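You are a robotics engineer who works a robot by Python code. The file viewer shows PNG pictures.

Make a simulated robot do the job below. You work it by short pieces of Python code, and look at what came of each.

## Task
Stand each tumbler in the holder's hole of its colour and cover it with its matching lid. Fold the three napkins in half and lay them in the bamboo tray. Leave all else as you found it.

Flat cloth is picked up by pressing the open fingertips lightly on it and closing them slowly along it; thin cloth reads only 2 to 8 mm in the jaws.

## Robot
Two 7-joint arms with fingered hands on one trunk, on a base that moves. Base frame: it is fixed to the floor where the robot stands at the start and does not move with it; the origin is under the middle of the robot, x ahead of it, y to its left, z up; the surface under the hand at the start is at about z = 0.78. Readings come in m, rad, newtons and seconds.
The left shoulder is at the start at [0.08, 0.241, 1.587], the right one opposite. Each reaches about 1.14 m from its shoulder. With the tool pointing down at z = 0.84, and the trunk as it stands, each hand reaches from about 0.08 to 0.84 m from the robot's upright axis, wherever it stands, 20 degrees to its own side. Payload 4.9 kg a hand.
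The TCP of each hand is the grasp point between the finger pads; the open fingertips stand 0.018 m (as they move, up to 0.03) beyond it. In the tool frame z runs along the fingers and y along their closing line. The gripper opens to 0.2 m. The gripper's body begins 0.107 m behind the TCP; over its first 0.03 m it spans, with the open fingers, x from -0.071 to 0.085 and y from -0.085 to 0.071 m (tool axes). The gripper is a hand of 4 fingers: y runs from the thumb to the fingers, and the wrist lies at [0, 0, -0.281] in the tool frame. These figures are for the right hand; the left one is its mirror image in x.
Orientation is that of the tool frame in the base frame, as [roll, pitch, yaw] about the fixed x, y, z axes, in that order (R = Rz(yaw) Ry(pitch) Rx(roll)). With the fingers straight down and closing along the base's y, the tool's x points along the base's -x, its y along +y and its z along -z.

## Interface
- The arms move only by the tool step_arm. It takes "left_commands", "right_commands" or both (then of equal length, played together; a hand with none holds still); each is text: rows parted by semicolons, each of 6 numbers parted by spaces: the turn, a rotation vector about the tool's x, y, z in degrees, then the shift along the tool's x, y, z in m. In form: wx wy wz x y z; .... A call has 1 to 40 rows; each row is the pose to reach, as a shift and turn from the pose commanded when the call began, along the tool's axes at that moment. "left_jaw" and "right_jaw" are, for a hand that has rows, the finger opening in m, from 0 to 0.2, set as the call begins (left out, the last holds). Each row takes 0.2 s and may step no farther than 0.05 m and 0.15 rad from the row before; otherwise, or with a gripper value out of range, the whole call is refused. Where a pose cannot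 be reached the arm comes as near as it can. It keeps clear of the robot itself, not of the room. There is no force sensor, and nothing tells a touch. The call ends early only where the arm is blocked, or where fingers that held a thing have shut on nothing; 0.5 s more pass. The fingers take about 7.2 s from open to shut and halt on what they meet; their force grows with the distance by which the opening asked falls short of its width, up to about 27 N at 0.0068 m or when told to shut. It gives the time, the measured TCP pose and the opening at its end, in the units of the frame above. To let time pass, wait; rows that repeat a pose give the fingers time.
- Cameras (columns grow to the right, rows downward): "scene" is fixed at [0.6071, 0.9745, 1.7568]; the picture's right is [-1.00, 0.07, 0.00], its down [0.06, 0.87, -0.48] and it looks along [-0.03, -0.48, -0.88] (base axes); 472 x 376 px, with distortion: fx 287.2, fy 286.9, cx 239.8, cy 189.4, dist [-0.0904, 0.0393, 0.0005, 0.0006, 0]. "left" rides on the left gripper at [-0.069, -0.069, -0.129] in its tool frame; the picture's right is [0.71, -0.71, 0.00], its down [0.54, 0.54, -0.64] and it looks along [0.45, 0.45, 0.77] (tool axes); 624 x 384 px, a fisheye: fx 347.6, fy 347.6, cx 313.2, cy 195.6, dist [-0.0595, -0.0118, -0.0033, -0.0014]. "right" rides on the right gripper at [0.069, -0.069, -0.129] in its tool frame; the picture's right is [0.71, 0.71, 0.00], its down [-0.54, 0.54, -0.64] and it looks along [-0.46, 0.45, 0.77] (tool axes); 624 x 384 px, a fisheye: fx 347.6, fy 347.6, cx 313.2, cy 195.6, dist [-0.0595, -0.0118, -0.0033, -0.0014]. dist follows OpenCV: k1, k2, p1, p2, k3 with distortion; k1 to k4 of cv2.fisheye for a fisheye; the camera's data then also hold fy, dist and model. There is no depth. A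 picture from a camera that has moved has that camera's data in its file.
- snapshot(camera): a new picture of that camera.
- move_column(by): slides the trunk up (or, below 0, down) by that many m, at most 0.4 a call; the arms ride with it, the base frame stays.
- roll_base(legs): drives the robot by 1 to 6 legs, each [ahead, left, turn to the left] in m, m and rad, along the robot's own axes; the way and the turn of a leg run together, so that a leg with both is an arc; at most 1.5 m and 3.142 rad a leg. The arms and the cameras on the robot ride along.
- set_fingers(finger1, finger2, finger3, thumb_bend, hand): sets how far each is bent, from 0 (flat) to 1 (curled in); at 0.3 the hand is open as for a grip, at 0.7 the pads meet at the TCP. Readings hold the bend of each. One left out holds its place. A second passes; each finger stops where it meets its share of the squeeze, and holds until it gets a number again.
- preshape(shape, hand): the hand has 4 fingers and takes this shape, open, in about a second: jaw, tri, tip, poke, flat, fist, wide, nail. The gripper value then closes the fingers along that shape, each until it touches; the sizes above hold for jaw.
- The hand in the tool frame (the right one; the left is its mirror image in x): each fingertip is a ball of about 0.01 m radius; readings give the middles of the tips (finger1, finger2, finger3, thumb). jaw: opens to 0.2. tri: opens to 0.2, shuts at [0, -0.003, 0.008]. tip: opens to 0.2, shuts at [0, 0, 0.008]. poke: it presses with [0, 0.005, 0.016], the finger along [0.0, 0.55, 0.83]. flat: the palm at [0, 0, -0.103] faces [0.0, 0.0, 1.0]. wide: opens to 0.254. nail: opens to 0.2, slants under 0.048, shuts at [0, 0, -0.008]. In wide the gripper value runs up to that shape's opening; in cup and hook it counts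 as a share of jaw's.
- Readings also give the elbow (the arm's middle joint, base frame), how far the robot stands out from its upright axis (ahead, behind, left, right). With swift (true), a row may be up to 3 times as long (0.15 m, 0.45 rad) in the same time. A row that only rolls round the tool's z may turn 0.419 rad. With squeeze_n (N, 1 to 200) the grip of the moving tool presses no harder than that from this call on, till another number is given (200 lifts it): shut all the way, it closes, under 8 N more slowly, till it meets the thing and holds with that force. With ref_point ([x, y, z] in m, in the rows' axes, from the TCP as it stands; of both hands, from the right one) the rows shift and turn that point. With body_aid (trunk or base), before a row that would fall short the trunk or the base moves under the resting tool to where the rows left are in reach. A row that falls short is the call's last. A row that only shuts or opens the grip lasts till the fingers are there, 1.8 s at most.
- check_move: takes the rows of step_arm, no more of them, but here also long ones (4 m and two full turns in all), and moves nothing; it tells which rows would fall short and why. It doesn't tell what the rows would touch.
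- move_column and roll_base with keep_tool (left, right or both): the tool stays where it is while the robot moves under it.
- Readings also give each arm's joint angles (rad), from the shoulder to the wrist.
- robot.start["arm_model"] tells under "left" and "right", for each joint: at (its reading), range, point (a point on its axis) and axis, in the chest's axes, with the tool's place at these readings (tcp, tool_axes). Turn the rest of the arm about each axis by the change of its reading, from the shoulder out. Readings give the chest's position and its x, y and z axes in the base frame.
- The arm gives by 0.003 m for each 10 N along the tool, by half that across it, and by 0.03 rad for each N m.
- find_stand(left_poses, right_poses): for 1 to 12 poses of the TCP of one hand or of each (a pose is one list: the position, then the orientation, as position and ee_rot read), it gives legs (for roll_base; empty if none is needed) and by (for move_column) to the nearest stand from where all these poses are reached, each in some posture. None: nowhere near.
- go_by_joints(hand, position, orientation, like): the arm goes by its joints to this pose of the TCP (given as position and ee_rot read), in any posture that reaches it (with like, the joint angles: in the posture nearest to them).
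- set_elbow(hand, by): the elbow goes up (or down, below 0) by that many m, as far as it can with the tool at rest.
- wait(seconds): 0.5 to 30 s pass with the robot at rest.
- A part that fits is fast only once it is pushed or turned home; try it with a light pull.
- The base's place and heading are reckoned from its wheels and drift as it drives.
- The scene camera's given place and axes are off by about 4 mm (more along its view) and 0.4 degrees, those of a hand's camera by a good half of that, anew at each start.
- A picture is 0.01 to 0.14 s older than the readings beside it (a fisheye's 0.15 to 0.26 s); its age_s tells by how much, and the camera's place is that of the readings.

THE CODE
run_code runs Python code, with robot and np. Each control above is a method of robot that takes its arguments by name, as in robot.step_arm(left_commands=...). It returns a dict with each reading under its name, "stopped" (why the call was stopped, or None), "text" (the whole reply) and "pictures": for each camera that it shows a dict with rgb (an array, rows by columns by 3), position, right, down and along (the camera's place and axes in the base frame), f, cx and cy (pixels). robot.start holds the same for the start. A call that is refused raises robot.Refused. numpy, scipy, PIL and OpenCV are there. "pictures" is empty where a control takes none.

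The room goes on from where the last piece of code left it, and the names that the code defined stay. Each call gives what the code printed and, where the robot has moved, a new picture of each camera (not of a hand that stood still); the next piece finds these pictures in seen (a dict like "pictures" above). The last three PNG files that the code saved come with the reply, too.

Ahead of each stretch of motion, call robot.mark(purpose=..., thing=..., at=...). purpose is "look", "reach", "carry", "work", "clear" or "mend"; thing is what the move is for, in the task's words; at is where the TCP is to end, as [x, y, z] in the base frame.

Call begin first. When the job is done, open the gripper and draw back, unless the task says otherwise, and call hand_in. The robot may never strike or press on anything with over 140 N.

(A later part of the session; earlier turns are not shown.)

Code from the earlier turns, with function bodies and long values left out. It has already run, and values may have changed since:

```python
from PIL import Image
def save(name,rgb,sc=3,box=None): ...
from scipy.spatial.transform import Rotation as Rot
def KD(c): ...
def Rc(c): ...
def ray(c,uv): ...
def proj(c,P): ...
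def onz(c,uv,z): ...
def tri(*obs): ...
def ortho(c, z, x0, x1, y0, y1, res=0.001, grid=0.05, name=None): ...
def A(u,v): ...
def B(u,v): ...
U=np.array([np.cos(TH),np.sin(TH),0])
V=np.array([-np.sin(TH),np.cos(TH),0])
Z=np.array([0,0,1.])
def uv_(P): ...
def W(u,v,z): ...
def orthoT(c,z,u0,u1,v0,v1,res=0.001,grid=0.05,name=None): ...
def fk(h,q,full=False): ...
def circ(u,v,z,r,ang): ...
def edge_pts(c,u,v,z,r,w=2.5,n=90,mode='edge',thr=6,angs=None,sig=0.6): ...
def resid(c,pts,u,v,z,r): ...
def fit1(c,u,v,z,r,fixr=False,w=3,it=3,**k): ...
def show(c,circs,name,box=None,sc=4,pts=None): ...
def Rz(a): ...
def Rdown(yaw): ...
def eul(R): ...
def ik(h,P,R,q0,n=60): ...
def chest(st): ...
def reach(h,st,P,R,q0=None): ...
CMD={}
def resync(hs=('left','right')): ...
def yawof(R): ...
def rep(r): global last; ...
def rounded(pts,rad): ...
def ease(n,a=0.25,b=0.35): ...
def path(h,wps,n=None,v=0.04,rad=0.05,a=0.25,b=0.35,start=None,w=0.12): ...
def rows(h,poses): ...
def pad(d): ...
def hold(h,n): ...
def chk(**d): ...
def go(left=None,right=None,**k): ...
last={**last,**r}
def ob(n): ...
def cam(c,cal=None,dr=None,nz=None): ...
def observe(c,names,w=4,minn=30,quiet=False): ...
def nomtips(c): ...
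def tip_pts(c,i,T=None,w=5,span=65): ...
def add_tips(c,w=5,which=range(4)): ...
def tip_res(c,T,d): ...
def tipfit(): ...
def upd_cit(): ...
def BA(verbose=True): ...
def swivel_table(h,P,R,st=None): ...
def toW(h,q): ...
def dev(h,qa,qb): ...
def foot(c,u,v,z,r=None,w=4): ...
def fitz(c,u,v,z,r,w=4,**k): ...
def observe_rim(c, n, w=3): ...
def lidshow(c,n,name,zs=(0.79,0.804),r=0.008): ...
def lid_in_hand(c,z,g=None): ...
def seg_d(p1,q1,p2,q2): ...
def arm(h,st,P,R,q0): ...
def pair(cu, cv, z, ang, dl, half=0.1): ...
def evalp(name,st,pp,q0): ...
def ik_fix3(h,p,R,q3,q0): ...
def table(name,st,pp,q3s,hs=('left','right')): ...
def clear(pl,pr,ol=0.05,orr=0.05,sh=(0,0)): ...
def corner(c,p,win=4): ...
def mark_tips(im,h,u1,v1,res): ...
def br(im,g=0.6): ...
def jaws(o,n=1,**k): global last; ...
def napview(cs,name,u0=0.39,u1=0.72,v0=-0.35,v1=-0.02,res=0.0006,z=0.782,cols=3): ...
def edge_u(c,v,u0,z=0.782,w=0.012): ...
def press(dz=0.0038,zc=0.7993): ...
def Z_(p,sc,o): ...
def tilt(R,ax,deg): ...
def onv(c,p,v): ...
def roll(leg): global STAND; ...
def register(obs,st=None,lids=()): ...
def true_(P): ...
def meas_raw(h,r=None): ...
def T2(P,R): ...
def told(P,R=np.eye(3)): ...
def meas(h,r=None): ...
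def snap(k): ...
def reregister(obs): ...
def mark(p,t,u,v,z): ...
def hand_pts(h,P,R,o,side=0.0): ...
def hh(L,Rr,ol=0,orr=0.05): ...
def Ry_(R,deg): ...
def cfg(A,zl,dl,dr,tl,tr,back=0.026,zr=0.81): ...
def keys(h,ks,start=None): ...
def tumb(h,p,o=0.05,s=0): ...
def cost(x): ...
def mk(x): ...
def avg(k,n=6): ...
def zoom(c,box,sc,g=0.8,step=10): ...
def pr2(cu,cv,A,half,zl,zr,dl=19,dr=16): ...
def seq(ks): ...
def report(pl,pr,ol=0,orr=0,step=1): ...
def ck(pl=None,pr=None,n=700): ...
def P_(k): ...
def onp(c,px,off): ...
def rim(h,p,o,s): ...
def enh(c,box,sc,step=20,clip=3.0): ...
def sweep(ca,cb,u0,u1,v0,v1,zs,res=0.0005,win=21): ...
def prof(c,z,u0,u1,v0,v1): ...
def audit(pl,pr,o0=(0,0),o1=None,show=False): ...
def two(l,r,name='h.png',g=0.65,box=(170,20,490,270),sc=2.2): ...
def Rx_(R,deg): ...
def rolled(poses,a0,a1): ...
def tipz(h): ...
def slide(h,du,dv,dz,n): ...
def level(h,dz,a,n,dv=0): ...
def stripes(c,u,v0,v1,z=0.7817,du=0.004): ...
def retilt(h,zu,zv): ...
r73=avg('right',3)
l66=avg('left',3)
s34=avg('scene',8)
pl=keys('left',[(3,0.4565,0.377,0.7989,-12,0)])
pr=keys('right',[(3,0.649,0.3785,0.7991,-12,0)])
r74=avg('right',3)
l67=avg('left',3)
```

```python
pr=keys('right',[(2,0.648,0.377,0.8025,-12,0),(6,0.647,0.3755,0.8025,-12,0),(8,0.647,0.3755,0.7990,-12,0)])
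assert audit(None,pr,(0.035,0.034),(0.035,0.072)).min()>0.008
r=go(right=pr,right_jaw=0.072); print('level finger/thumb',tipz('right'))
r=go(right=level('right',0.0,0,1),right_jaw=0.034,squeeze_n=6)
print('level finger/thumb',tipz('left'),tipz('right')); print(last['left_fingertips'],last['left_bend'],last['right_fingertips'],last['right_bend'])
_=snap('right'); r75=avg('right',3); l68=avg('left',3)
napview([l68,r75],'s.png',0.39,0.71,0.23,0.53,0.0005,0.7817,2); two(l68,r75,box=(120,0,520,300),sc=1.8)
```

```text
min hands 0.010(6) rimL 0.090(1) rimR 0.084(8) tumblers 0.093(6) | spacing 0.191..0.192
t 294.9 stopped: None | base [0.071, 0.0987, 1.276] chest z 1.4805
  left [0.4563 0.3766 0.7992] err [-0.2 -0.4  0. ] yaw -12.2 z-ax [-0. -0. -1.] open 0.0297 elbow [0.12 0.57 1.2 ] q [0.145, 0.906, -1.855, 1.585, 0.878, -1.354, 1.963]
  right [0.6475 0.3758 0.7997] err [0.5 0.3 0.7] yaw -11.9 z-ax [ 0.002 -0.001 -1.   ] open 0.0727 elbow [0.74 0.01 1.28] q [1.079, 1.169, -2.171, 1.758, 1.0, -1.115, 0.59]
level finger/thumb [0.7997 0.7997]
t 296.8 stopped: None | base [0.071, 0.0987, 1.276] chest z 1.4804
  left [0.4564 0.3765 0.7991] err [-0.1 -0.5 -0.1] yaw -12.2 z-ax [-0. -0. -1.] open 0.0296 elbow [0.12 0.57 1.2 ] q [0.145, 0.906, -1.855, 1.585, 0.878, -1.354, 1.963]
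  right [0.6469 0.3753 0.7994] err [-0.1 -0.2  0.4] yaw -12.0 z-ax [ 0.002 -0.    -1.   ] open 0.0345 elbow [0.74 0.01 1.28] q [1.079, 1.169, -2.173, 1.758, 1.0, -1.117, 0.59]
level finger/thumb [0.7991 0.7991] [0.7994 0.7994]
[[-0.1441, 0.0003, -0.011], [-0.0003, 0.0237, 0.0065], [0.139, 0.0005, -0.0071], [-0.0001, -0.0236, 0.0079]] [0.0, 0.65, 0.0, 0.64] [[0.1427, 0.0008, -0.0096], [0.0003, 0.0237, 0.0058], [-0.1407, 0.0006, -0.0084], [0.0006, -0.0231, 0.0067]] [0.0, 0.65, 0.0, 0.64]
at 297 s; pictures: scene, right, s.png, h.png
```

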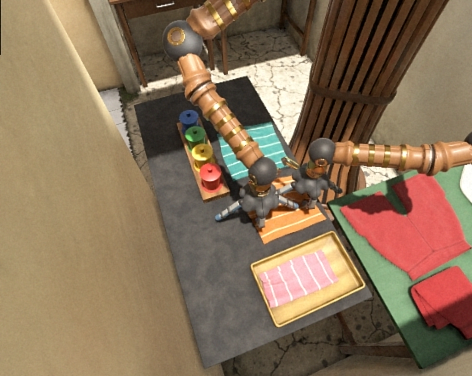

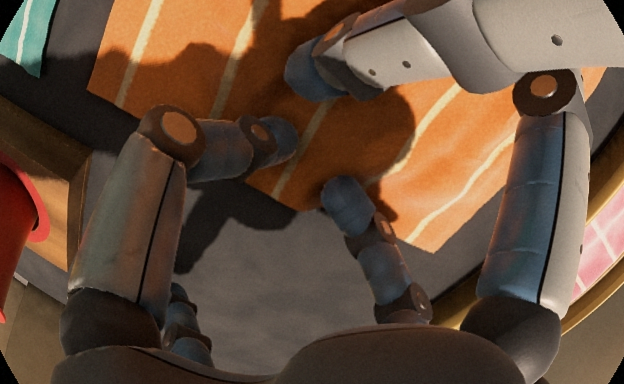

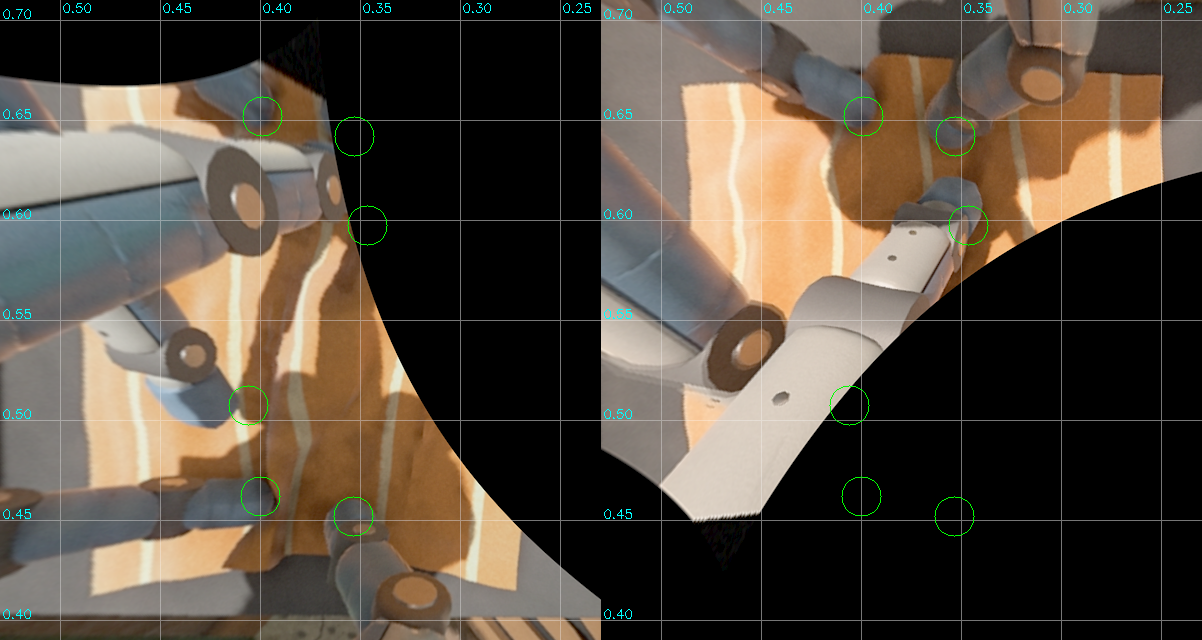

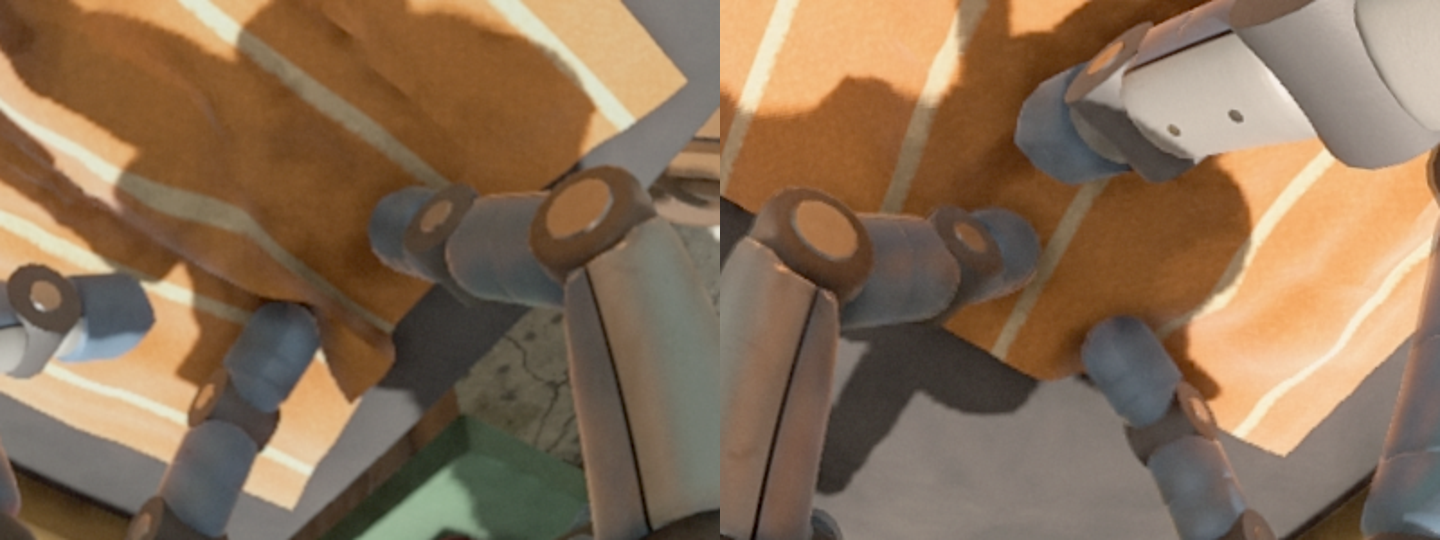

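```python
pr=rolled(keys('right',[(2,0.647,0.374,0.8025,-12,0),(6,0.6465,0.3705,0.8025,-12,0),(8,0.6465,0.3705,0.7987,-12,0)]),0,-0.42)
assert audit(None,pr,(0.035,0.034),(0.035,0.066)).min()>0.007
r=go(right=pr,right_jaw=0.066); print('level finger/thumb',tipz('right'),last['right_fingertips'])
_=snap('right'); r76=avg('right',3)
napview([r76],'s.png',0.55,0.71,0.23,0.53,0.0004,0.7817,1)
```

```text
min hands 0.005(6) rimL 0.090(1) rimR 0.090(8) tumblers 0.088(7) | spacing 0.190..0.191
Traceback (most recent call last):
  File "code154", line 2, in <module>
    assert audit(None,pr,(0.035,0.034),(0.035,0.066)).min()>0.007
           ^^^^^^^^^^^^^^^^^^^^^^^^^^^^^^^^^^^^^^^^^^^^^^^^^^^^^^
AssertionError
at 297 s; pictures: none, as the robot has not moved
```

```python
pr=rolled(keys('right',[(2,0.6475,0.374,0.8025,-14,0),(6,0.648,0.3705,0.8025,-15.5,0),(8,0.648,0.3705,0.7987,-15.5,0)]),0,-0.42)
assert audit(None,pr,(0.035,0.034),(0.035,0.066)).min()>0.007
r=go(right=pr,right_jaw=0.066); print('level finger/thumb',tipz('right'),last['right_fingertips'])
_=snap('right'); r76=avg('right',3)
napview([r76],'s.png',0.55,0.71,0.23,0.53,0.0004,0.7817,1)
```

```text
min hands 0.011(8) rimL 0.090(1) rimR 0.090(1) tumblers 0.079(7) | spacing 0.191..0.192
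t 299.8 stopped: None | base [0.071, 0.0987, 1.276] chest z 1.48
  left [0.4563 0.3765 0.7992] err [-0.2 -0.5  0. ] yaw -12.2 z-ax [ 0.     0.002 -1.   ] open 0.0296 elbow [0.12 0.57 1.2 ] q [0.145, 0.906, -1.855, 1.585, 0.878, -1.356, 1.963]
  right [0.6481 0.3706 0.7994] err [0.1 0.1 0.7] yaw -15.5 z-ax [ 0.005  0.    -1.   ] open 0.0678 elbow [0.74 0.   1.28] q [1.094, 1.164, -2.173, 1.766, 0.988, -1.122, 0.648]
level finger/thumb [0.7995 0.7993] [[0.1464, 0.0003, -0.0125], [0.0009, 0.0426, 0.0079], [-0.145, 0.0001, -0.0122], [-0.0001, -0.0434, 0.0077]]
at 300 s; pictures: scene, right, s.png
```

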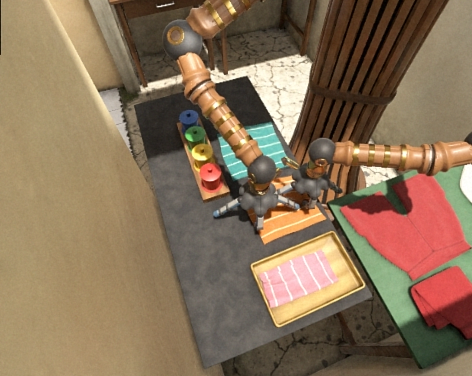

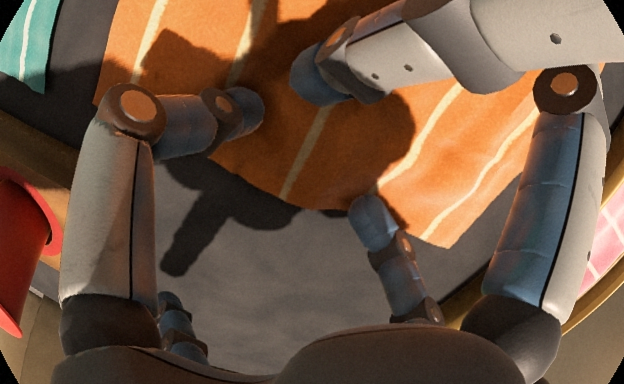

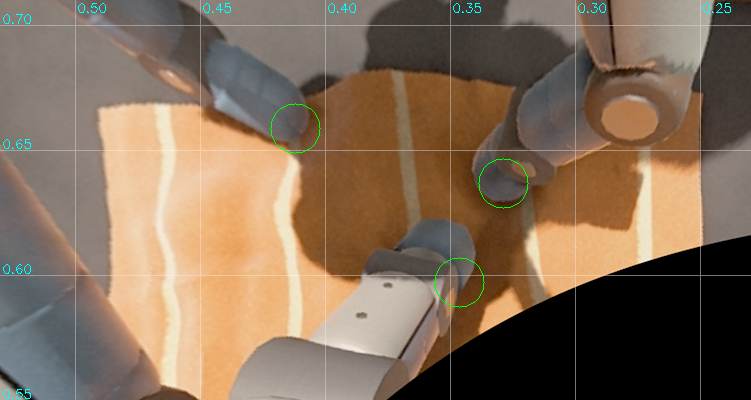

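```python
r=go(right=level('right',-0.0001,0,1),right_jaw=0.032,squeeze_n=6)
print('level finger/thumb',tipz('left'),tipz('right')); print(last['left_fingertips'],last['left_bend'],last['right_fingertips'],last['right_bend'])
_=snap('right'); r77=avg('right',3); l69=avg('left',3)
napview([l69,r77],'s.png',0.39,0.71,0.23,0.53,0.0005,0.7817,2); two(l69,r77,box=(120,0,520,300),sc=1.8)
```

```text
t 301.1 stopped: None | base [0.071, 0.0987, 1.276] chest z 1.4799
  left [0.4564 0.3766 0.7991] err [-0.1 -0.4 -0.1] yaw -12.2 z-ax [-0. -0. -1.] open 0.0296 elbow [0.12 0.57 1.2 ] q [0.147, 0.906, -1.855, 1.585, 0.878, -1.356, 1.963]
  right [0.6485 0.3713 0.7977] err [ 0.5  0.8 -0.9] yaw -15.5 z-ax [ 0.004  0.005 -1.   ] open 0.046 elbow [0.74 0.   1.28] q [1.096, 1.162, -2.175, 1.765, 0.984, -1.119, 0.648]
level finger/thumb [0.7991 0.7991] [0.7979 0.7975]
[[-0.1441, 0.0003, -0.011], [-0.0002, 0.0229, 0.0081], [0.139, 0.0005, -0.0071], [-0.0001, -0.0236, 0.0079]] [0.0, 0.65, 0.0, 0.64] [[0.1333, 0.0001, -0.0038], [-0.0002, 0.0252, 0.0045], [-0.1317, 0.0001, -0.0017], [0.0005, -0.0267, 0.0059]] [0.14, 0.65, 0.15, 0.61]
at 302 s; pictures: scene, right, s.png, h.png
```

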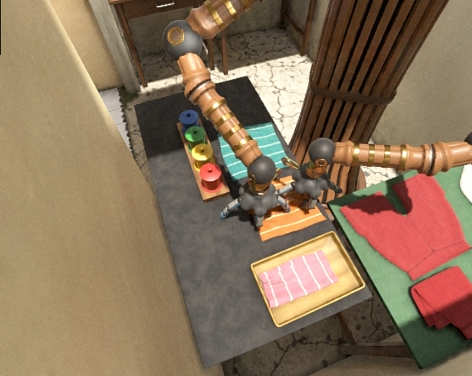

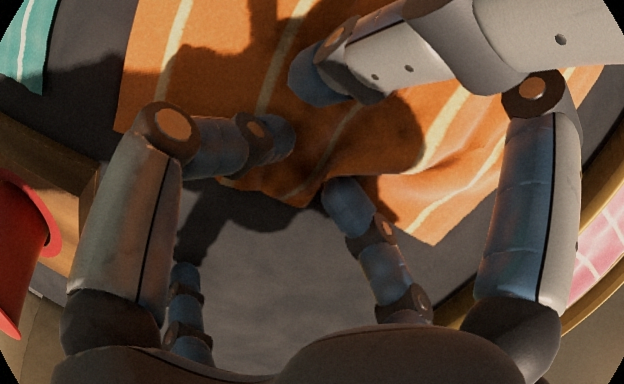

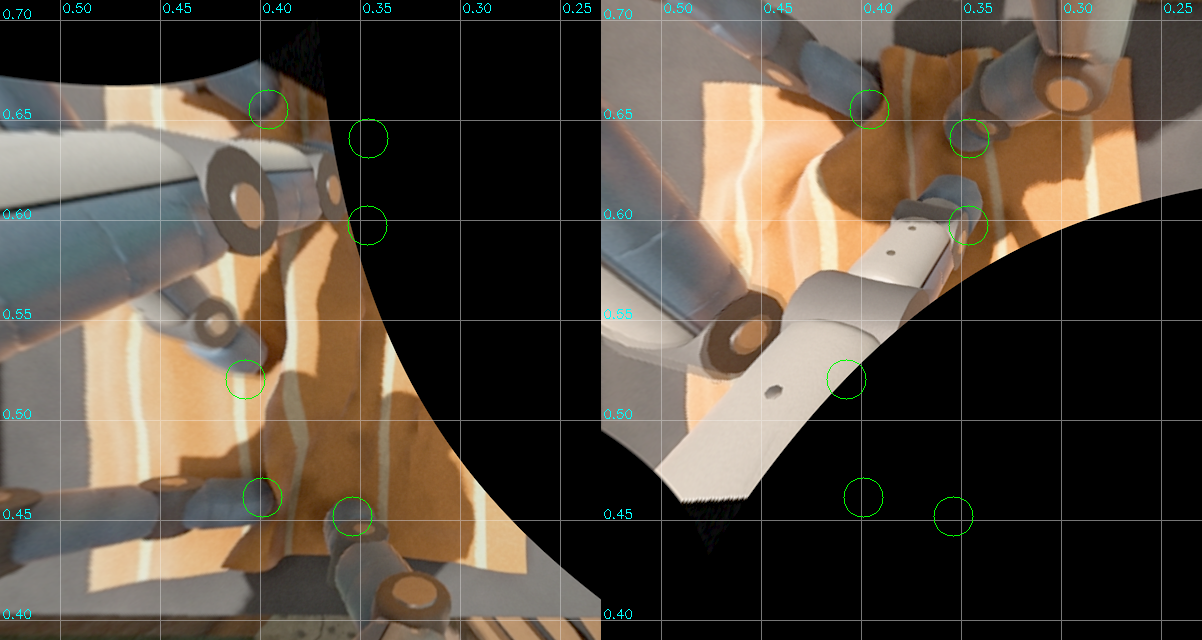

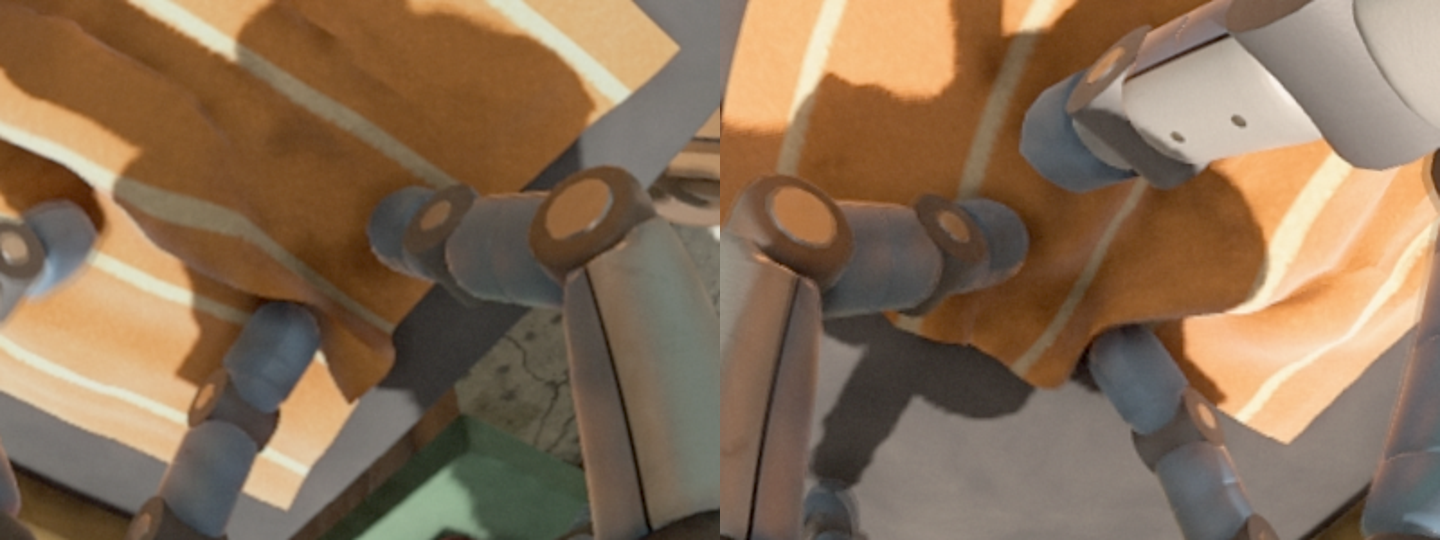

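```python
l70=snap('left'); r78=snap('right'); s35=snap('scene')
rep(last)
Image.fromarray(np.hstack([br(l70['rgb'],0.7),br(r78['rgb'],0.7)])).save('a.png')
save('s.png',s35['rgb'],3)
print(last['left_fingertips'],last['right_fingertips'])
print({k:v for k,v in last.items() if k not in('pictures','text')})
```

```text
t 301.1 stopped: None | base [0.071, 0.0987, 1.276] chest z 1.4799
  left [0.4564 0.3766 0.7991] err [-0.1 -0.4 -0.1] yaw -12.2 z-ax [-0. -0. -1.] open 0.0296 elbow [0.12 0.57 1.2 ] q [0.147, 0.906, -1.855, 1.585, 0.878, -1.356, 1.963]
  right [0.6485 0.3713 0.7977] err [ 0.5  0.8 -0.9] yaw -15.5 z-ax [ 0.004  0.005 -1.   ] open 0.046 elbow [0.74 0.   1.28] q [1.096, 1.162, -2.175, 1.765, 0.984, -1.119, 0.648]
[[-0.1441, 0.0003, -0.011], [-0.0002, 0.0229, 0.0081], [0.139, 0.0005, -0.0071], [-0.0001, -0.0236, 0.0079]] [[0.1333, 0.0001, -0.0038], [-0.0002, 0.0252, 0.0045], [-0.1317, 0.0001, -0.0017], [0.0005, -0.0267, 0.0059]]
{'stopped': None, 'clock': 301.1, 'left_position': [0.3395, 0.4867, 0.7991], 'left_ee_rot': [3.142, 0.0, -3.088], 'left_opening': 0.0296, 'left_shape': 'tip', 'left_bend': [0.0, 0.65, 0.0, 0.64], 'left_fingertips': [[-0.1441, 0.0003, -0.011], [-0.0002, 0.0229, 0.0081], [0.139, 0.0005, -0.0071], [-0.0001, -0.0236, 0.0079]], 'left_joint angles': [0.147, 0.906, -1.855, 1.585, 0.878, -1.356, 1.963], 'left_elbow': [-0.05, 0.584, 1.195], 'right_position': [0.5262, 0.5322, 0.7977], 'right_ee_rot': [3.136, 0.003, 3.138], 'right_opening': 0.046, 'right_shape': 'tip', 'right_bend': [0.14, 0.65, 0.15, 0.61], 'right_fingertips': [[0.1333, 0.0001, -0.0038], [-0.0002, 0.0252, 0.0045], [-0.1317, 0.0001, -0.0017], [0.0005, -0.0267, 0.0059]], 'right_joint angles': [1.096, 1.162, -2.175, 1.765, 0.984, -1.119, 0.648], 'right_elbow': [0.71, 0.216, 1.281],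 'trunk travel left (down, up)': [-0.499, 0.341], 'robot x, y, heading': [0.071, 0.0987, 1.276], 'stands out': [0.62, 0.3, 0.33, 0.66], 'chest position': [0.0722, 0.1079, 1.4799], 'chest axes': [[0.2889, 0.9574, -0.0041], [-0.9574, 0.2889, 0.0019], [0.003, 0.0033, 1.0]], 'arm_model': {'left': {'at': [-0.49812, 0.65048, 1.70135, 1.82823, -0.64856, -1.69594, 0.23859], 'range': [[-1.8675, 1.8675], [-1.15192, 2.16421], [-2.56563, 2.56563], [0.03491, 2.56563], [-2.86234, 2.86234], [-2.00713, 2.00713], [-3.00197, 3.00197]], 'point': [[0.074, 0.2381, 0.1111], [0.0744, 0.2383, 0.0008], [0.1461, 0.1997, -0.1058], [0.3294, 0.1476, -0.3576], [0.3858, 0.2731, -0.3732], [0.4515, 0.5436, -0.337], [0.4519, 0.5438, -0.407]], 'axis': [[-0.0036, -0.0017, 1.0], [-0.4777, -0.8785, -0.0032], [-0.5349, 0.288, 0.7943], [0.7532, -0.2635, 0.6027], [-0.2341, -0.9636, -0.1287], [0.9716, -0.2367, 0.0046], [-0.0055, -0.0028, 1.0]], 'slides': [False, False, False, False, False, False, False], 'tcp': [0.453, 0.5444, -0.6177], 'tool_axes': [[-1.0, 0.0003, -0.0055], [0.0003, 1.0, 0.0028], [0.0055, 0.0028, -1.0]]}, 'right': {'at': [-1.23552, 0.51191, 0.95382, 1.66731, -0.44401, -1.94308, -1.39557], 'range': [[-1.8675, 1.8675], [-1.15192, 2.16421], [-2.56563, 2.56563], [0.03491, 2.56563], [-2.86234, 2.86234], [-2.00713, 2.00713], [-3.00197, 3.00197]], 'point': [[0.074, -0.2438, 0.1103], [0.0744, -0.2436, 0.0], [0.0964, -0.1813, -0.1168], [0.1865, -0.0275, -0.3774], [0.3179, 0.0139, -0.3633], [0.5747, 0.0593, -0.2595], [0.5752, 0.0594, -0.3295]], 'axis': [[0.0036, 0.0017, -1.0], [0.9443, -0.329, 0.0028], [0.1643, 0.464, -0.8704], [0.3139, -0.8612, -0.3999], [0.915, 0.1619, 0.3696], [0.1745, -0.9847, -0.0008], [0.0061, 0.0019, -1.0]], 'slides': [False, False, False, False, False, False, False], 'tcp': [0.5765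, 0.0598, -0.5402], 'tool_axes': [[-1.0, -0.0002, -0.0061], [-0.0002, 1.0, 0.0019], [0.0061, 0.0019, -1.0]]}}, "left joints allow a turn about the tool's z of": [5.236, -1.571], "right joints allow a turn about the tool's z of": [3.316, -3.84], 'right hand out of reach, approached as far as the arm can': 'row 1', 'left hand out of reach, approached as far as the arm can': 'row 1', 'stopped in row 1 (right hand)': 'the held thing left the tool; the commanded pose is now the measured one', 'stopped in row 1 (left hand)': 'the held thing left the tool; the commanded pose is now the measured one'}
at 302 s; pictures: a.png, s.png
```

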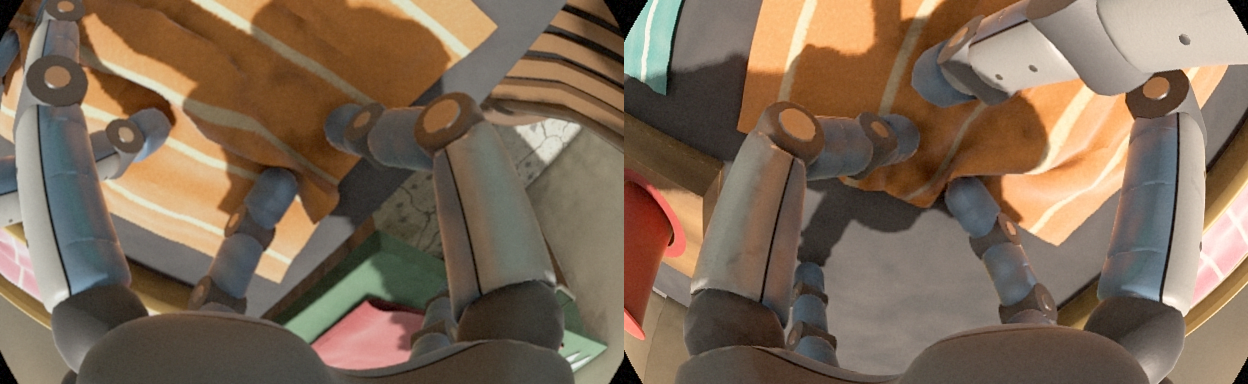

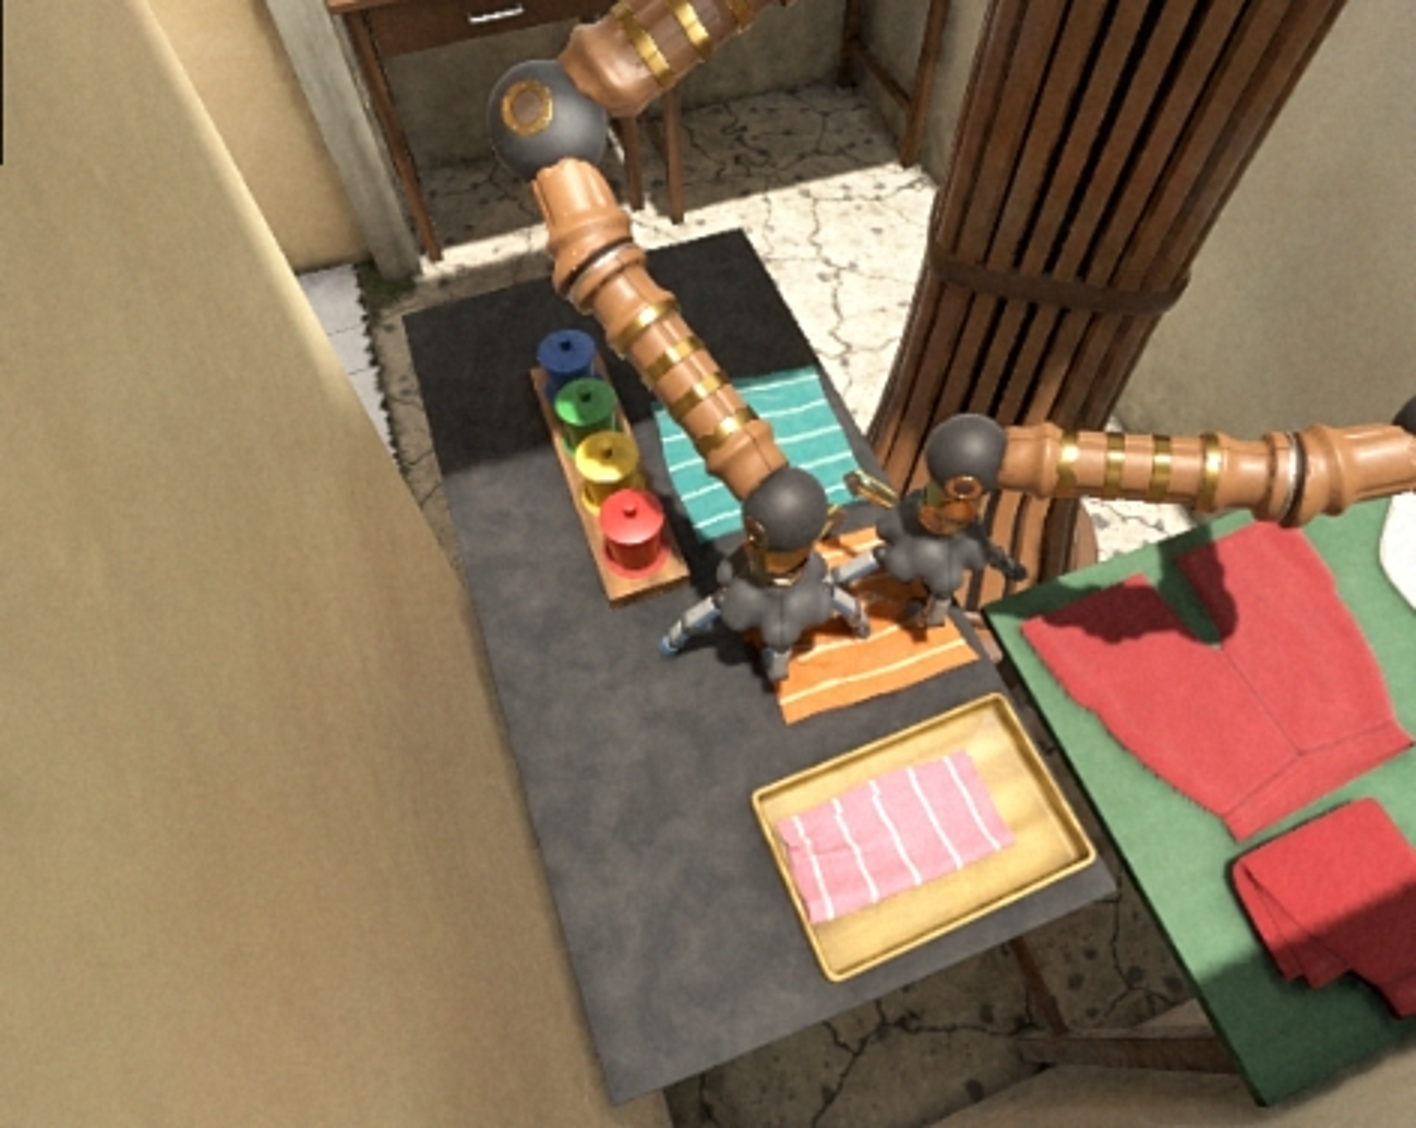

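```python
mark('work','orange napkin: pinch its midline',0.552,0.374,0.799)
r=go(left=hold('left',3),right=hold('right',3),left_jaw=0,right_jaw=0,squeeze_n=6)
r=rep(robot.wait(seconds=1.0))
print(last['left_fingertips'],last['right_fingertips'])
l71=snap('left'); r79=snap('right')
two(l71,r79,'h.png',box=(170,40,490,290))
```

```text
t 303.2 stopped: None | base [0.071, 0.0987, 1.276] chest z 1.48
  left [0.4562 0.3755 0.8003] err [-0.3 -1.5  1.1] yaw -12.2 z-ax [-0.    -0.002 -1.   ] open 0.015 elbow [0.12 0.57 1.2 ] q [0.147, 0.906, -1.854, 1.588, 0.881, -1.356, 1.963]
  right [0.6481 0.3706 0.798 ] err [ 0.1  0.1 -0.6] yaw -15.5 z-ax [ 0.004  0.005 -1.   ] open 0.0364 elbow [0.74 0.   1.28] q [1.098, 1.162, -2.175, 1.766, 0.983, -1.119, 0.648]
t 304.3 stopped: None | base [0.071, 0.0988, 1.276] chest z 1.4799
  left [0.4569 0.3777 0.8005] err [0.4 0.7 1.3] yaw -12.2 z-ax [ 0.003  0.003 -1.   ] open 0.0013 elbow [0.12 0.57 1.2 ] q [0.145, 0.908, -1.854, 1.588, 0.878, -1.358, 1.965]
  right [0.6483 0.371  0.7976] err [ 0.3  0.5 -1. ] yaw -15.5 z-ax [ 0.004  0.005 -1.   ] open 0.0364 elbow [0.74 0.   1.28] q [1.098, 1.162, -2.175, 1.766, 0.983, -1.117, 0.648]
[[-0.144, 0.0002, -0.012], [0.0012, 0.0052, 0.0084], [0.1442, 0.0005, -0.0104], [-0.0004, -0.0137, 0.0075]] [[0.1159, -0.0002, 0.006], [0.0, 0.0206, 0.0036], [-0.1149, -0.0001, 0.0063], [0.0008, -0.0214, 0.0052]]
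at 305 s; pictures: scene, left, h.png
```

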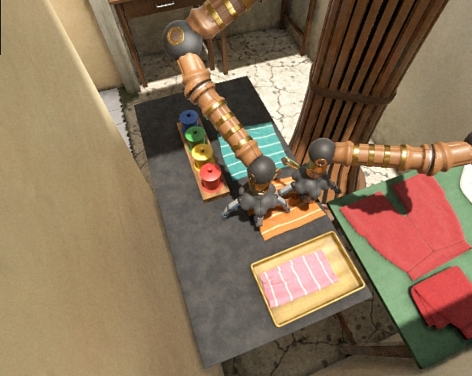

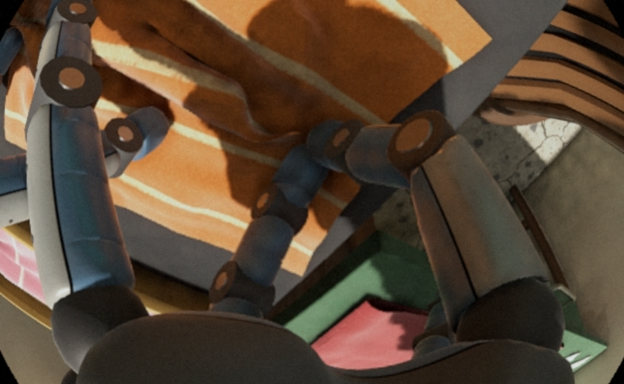

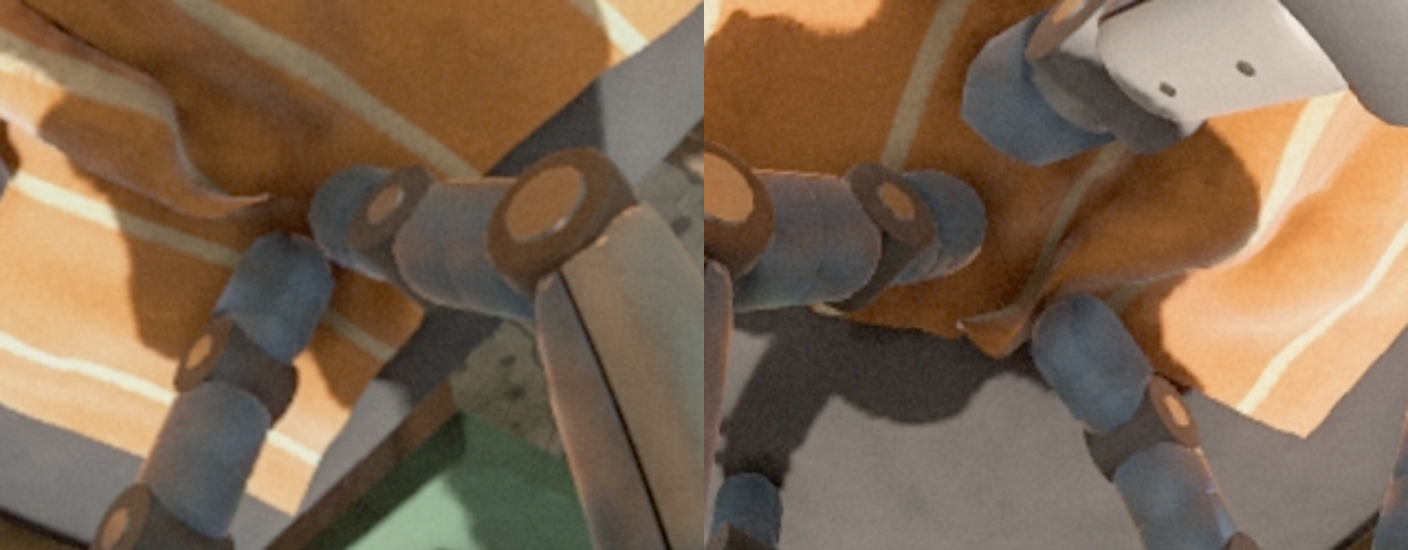

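```python
l71=avg('left'); r79=avg('right'); s36=avg('scene')
Image.fromarray(enh(l71,(130,20,450,300),4)).save('a.png')
Image.fromarray(enh(r79,(130,20,480,300),4)).save('b.png')
napview([l70,l71,r78,r79],'c.png',0.38,0.74,0.22,0.54,0.0006,0.782,2)
print(last['left_bend'],last['right_bend'])
```

```text
[0.0, 0.71, 0.0, 0.68] [0.26, 0.67, 0.26, 0.63]
at 305 s; pictures: a.png, b.png, c.png
```

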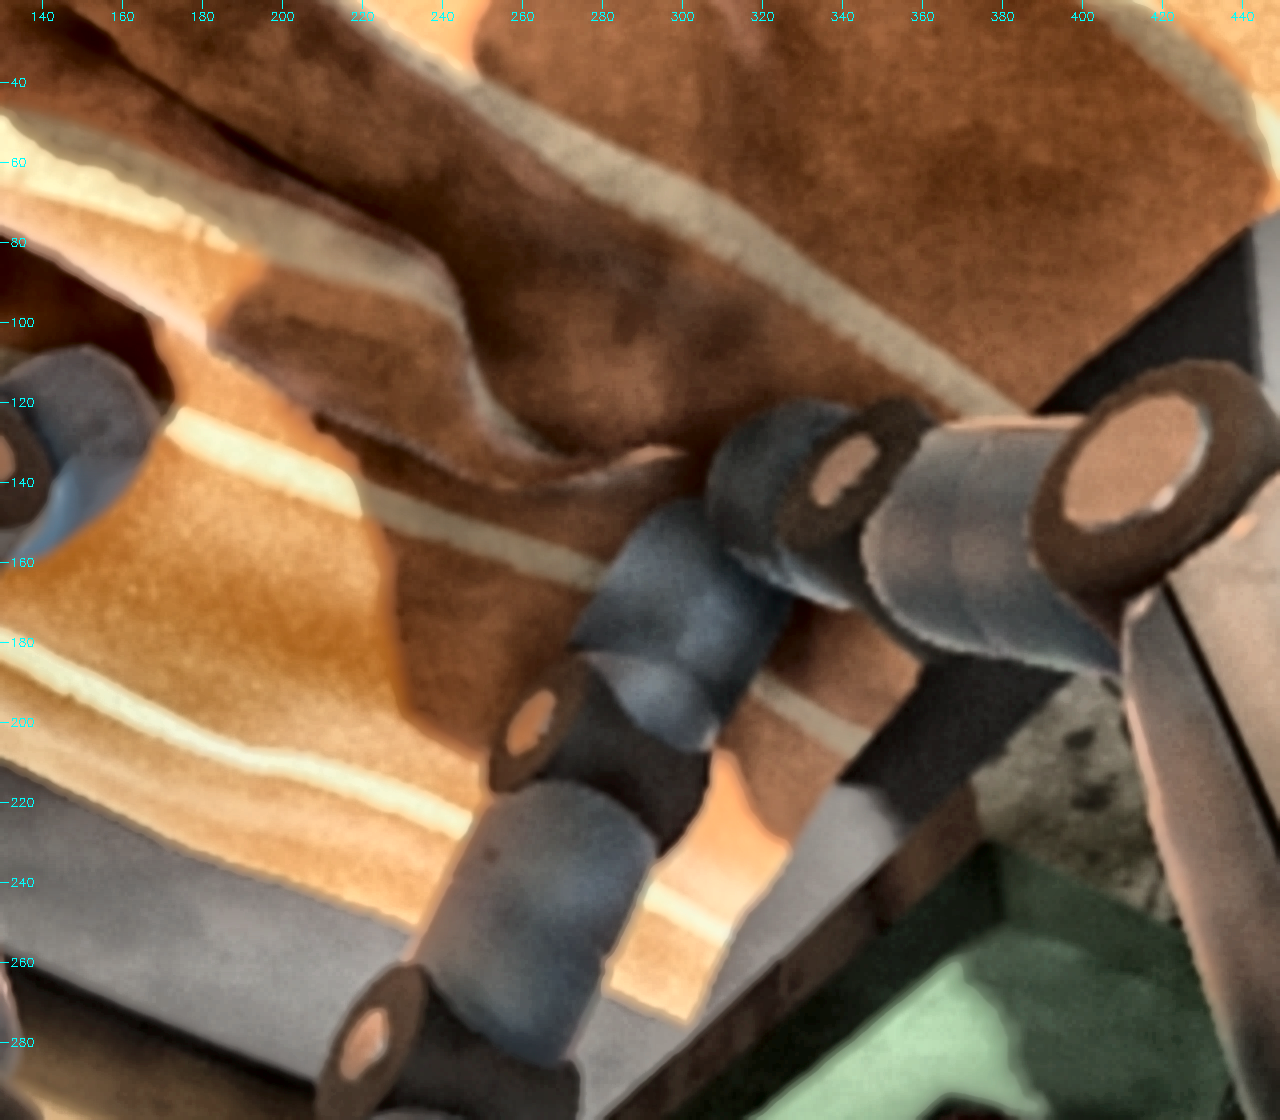

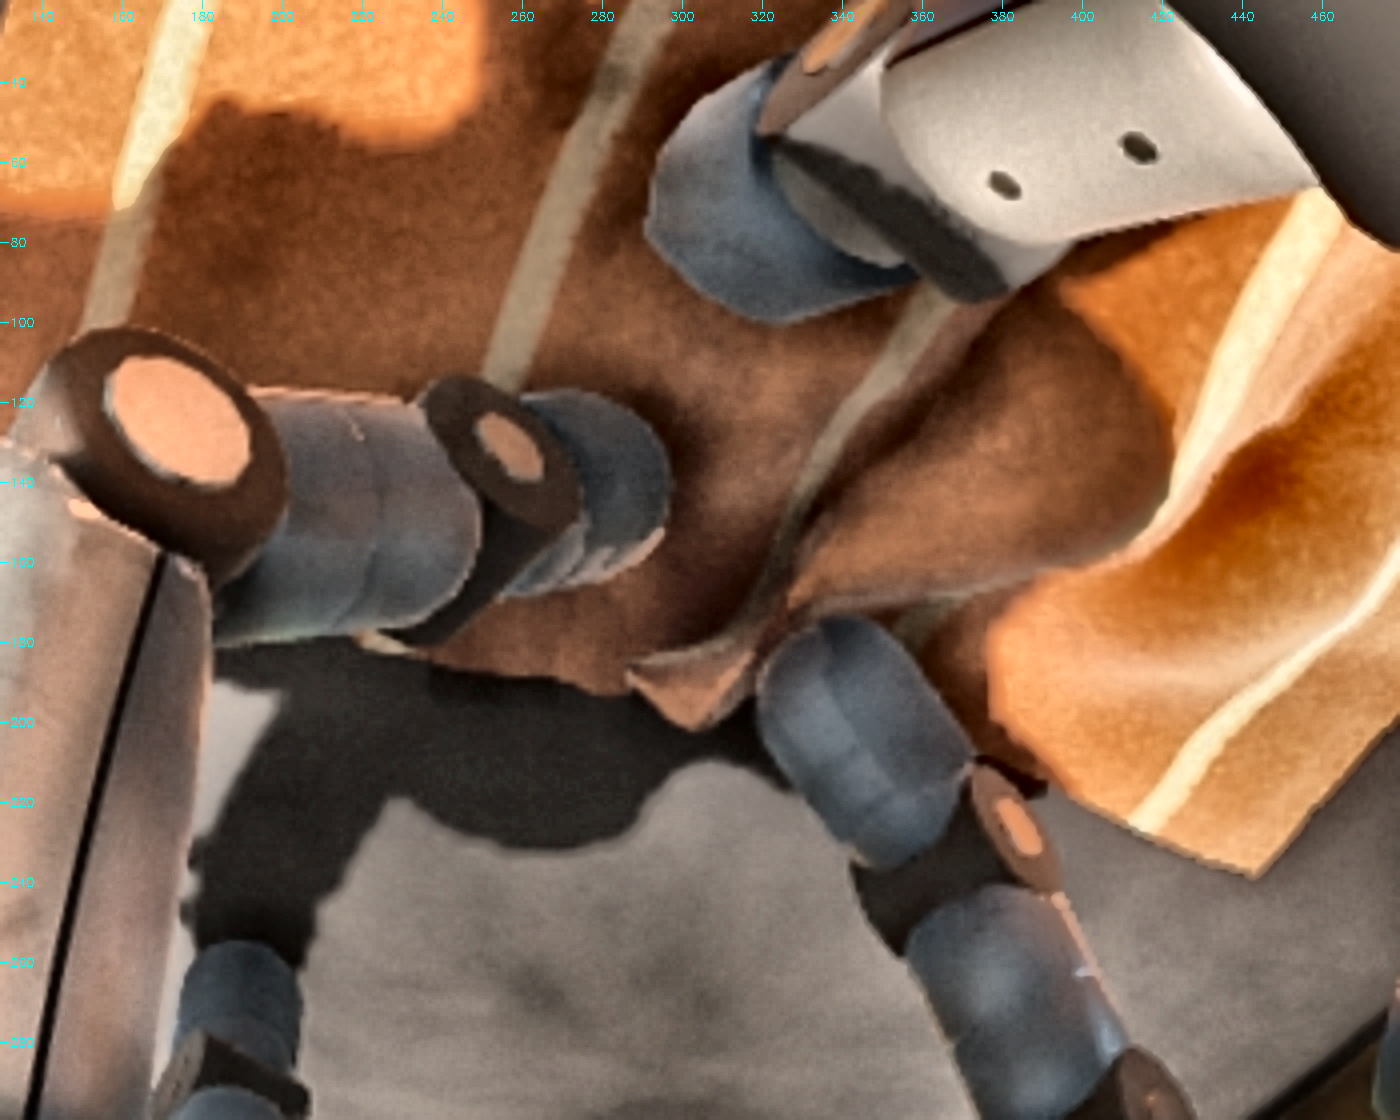

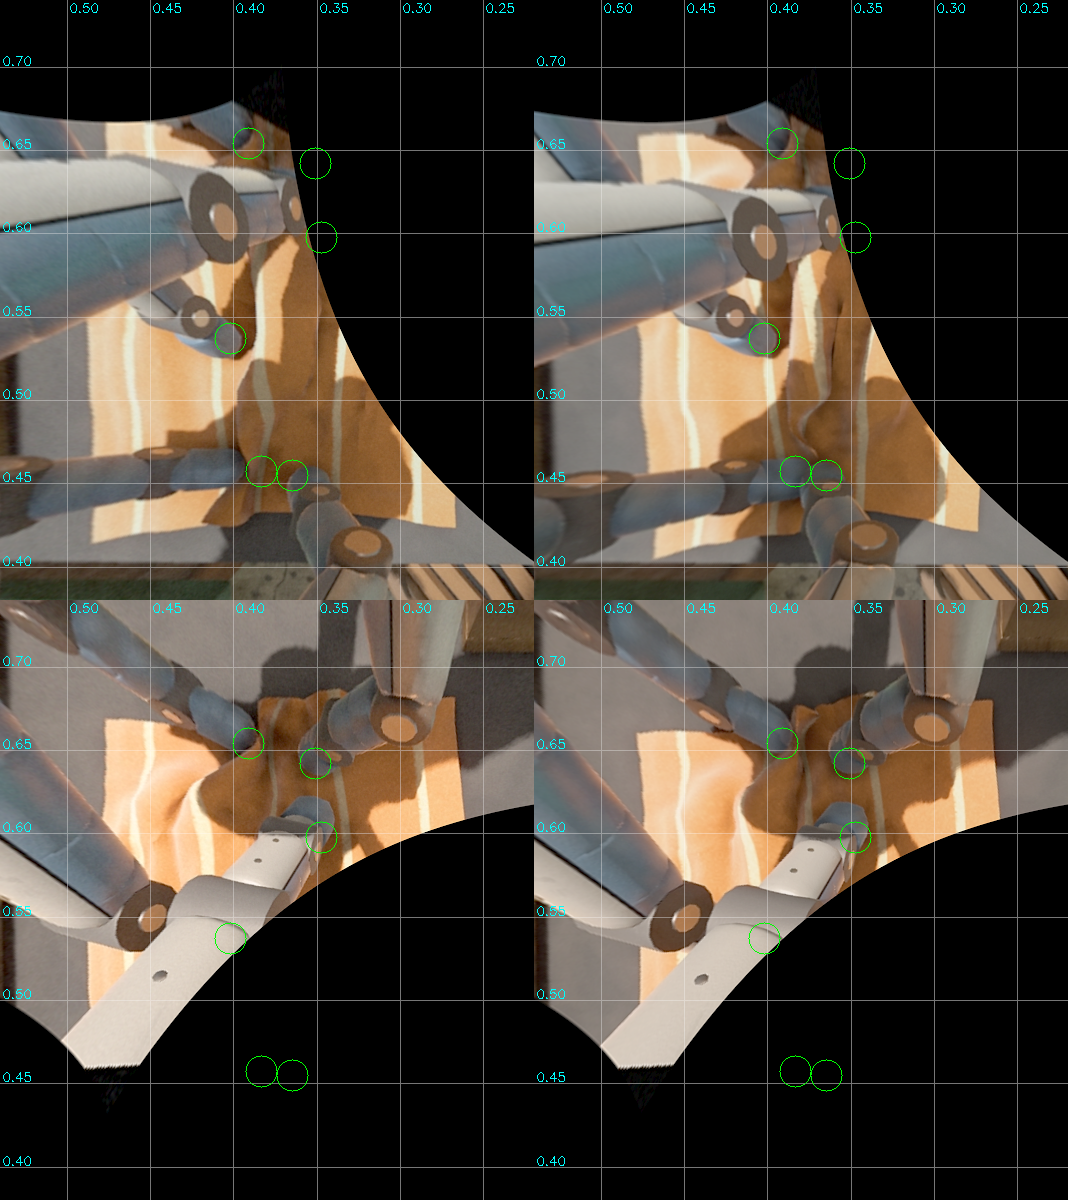

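```python
pr=slide('right',0,0,0.0015,3); pr+= [pr[-1]]*3
r=go(right=pr)
print(last['right_fingertips'],last['right_bend'])
l72=snap('left'); r80=snap('right')
two(l72,r80,'h.png',box=(170,40,490,290))
```

```text
t 305.9 stopped: None | base [0.071, 0.0987, 1.276] chest z 1.48
  left [0.4563 0.3766 0.7994] err [-0.2 -0.4  0.2] yaw -12.2 z-ax [ 0.  0. -1.] open 0.0004 elbow [0.12 0.57 1.2 ] q [0.147, 0.906, -1.855, 1.587, 0.88, -1.356, 1.963]
  right [0.648  0.3704 0.8   ] err [-0.  -0.1 -0.1] yaw -15.5 z-ax [ 0.004  0.005 -1.   ] open 0.0364 elbow [0.74 0.   1.28] q [1.1, 1.166, -2.173, 1.772, 0.984, -1.121, 0.649]
[[0.1159, -0.0002, 0.006], [0.0, 0.0206, 0.0036], [-0.1149, -0.0001, 0.0063], [0.0008, -0.0214, 0.0052]] [0.26, 0.67, 0.26, 0.63]
at 306 s; pictures: scene, h.png
```

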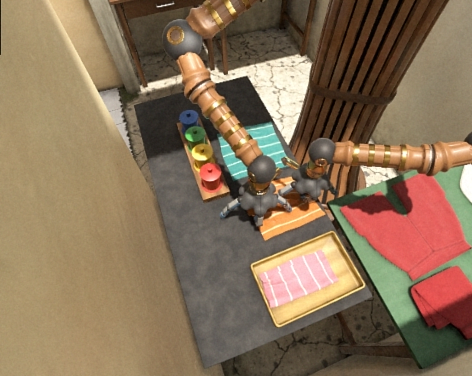

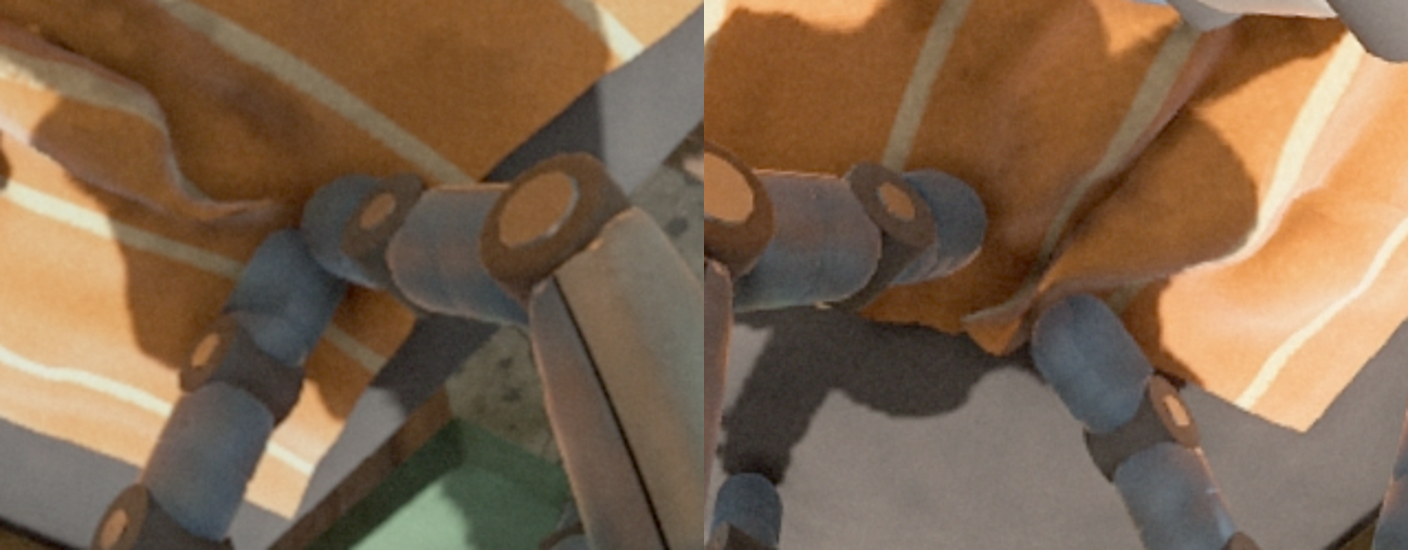

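```python
print(last['left_fingertips'],last['left_bend'])
pr=slide('right',0,0,-0.0006,2); pr+=[pr[-1]]*1
r=go(right=pr,right_jaw=0.040)
print(last['right_fingertips'],last['right_bend'])
print(last['left_fingertips'],last['left_bend'])
l73=snap('left'); r81=snap('right')
two(l73,r81,'h.png',box=(170,40,490,290))
```

```text
[[-0.1144, 0.0003, 0.0056], [0.0012, 0.0019, 0.007], [0.125, 0.0, 0.0035], [0.0, -0.0135, 0.0064]] [0.27, 0.72, 0.18, 0.68]
t 309.7 stopped: None | base [0.071, 0.0987, 1.276] chest z 1.48
  left [0.4563 0.3766 0.7994] err [-0.2 -0.4  0.2] yaw -12.2 z-ax [ 0.  0. -1.] open 0.0004 elbow [0.12 0.57 1.2 ] q [0.147, 0.906, -1.855, 1.587, 0.878, -1.356, 1.963]
  right [0.6483 0.3705 0.7991] err [ 0.3 -0.  -0.4] yaw -15.5 z-ax [ 0.004  0.005 -1.   ] open 0.0409 elbow [0.74 0.   1.28] q [1.1, 1.164, -2.175, 1.77, 0.984, -1.121, 0.648]
[[0.1398, -0.0001, -0.0077], [-0.0004, 0.0248, 0.0066], [-0.1396, 0.0001, -0.0078], [-0.0001, -0.0286, 0.0073]] [0.0, 0.65, 0.0, 0.61]
[[-0.1144, 0.0003, 0.0056], [0.0012, 0.0019, 0.007], [0.125, 0.0, 0.0035], [0.0, -0.0135, 0.0064]] [0.27, 0.72, 0.18, 0.68]
at 310 s; pictures: scene, right, h.png
```

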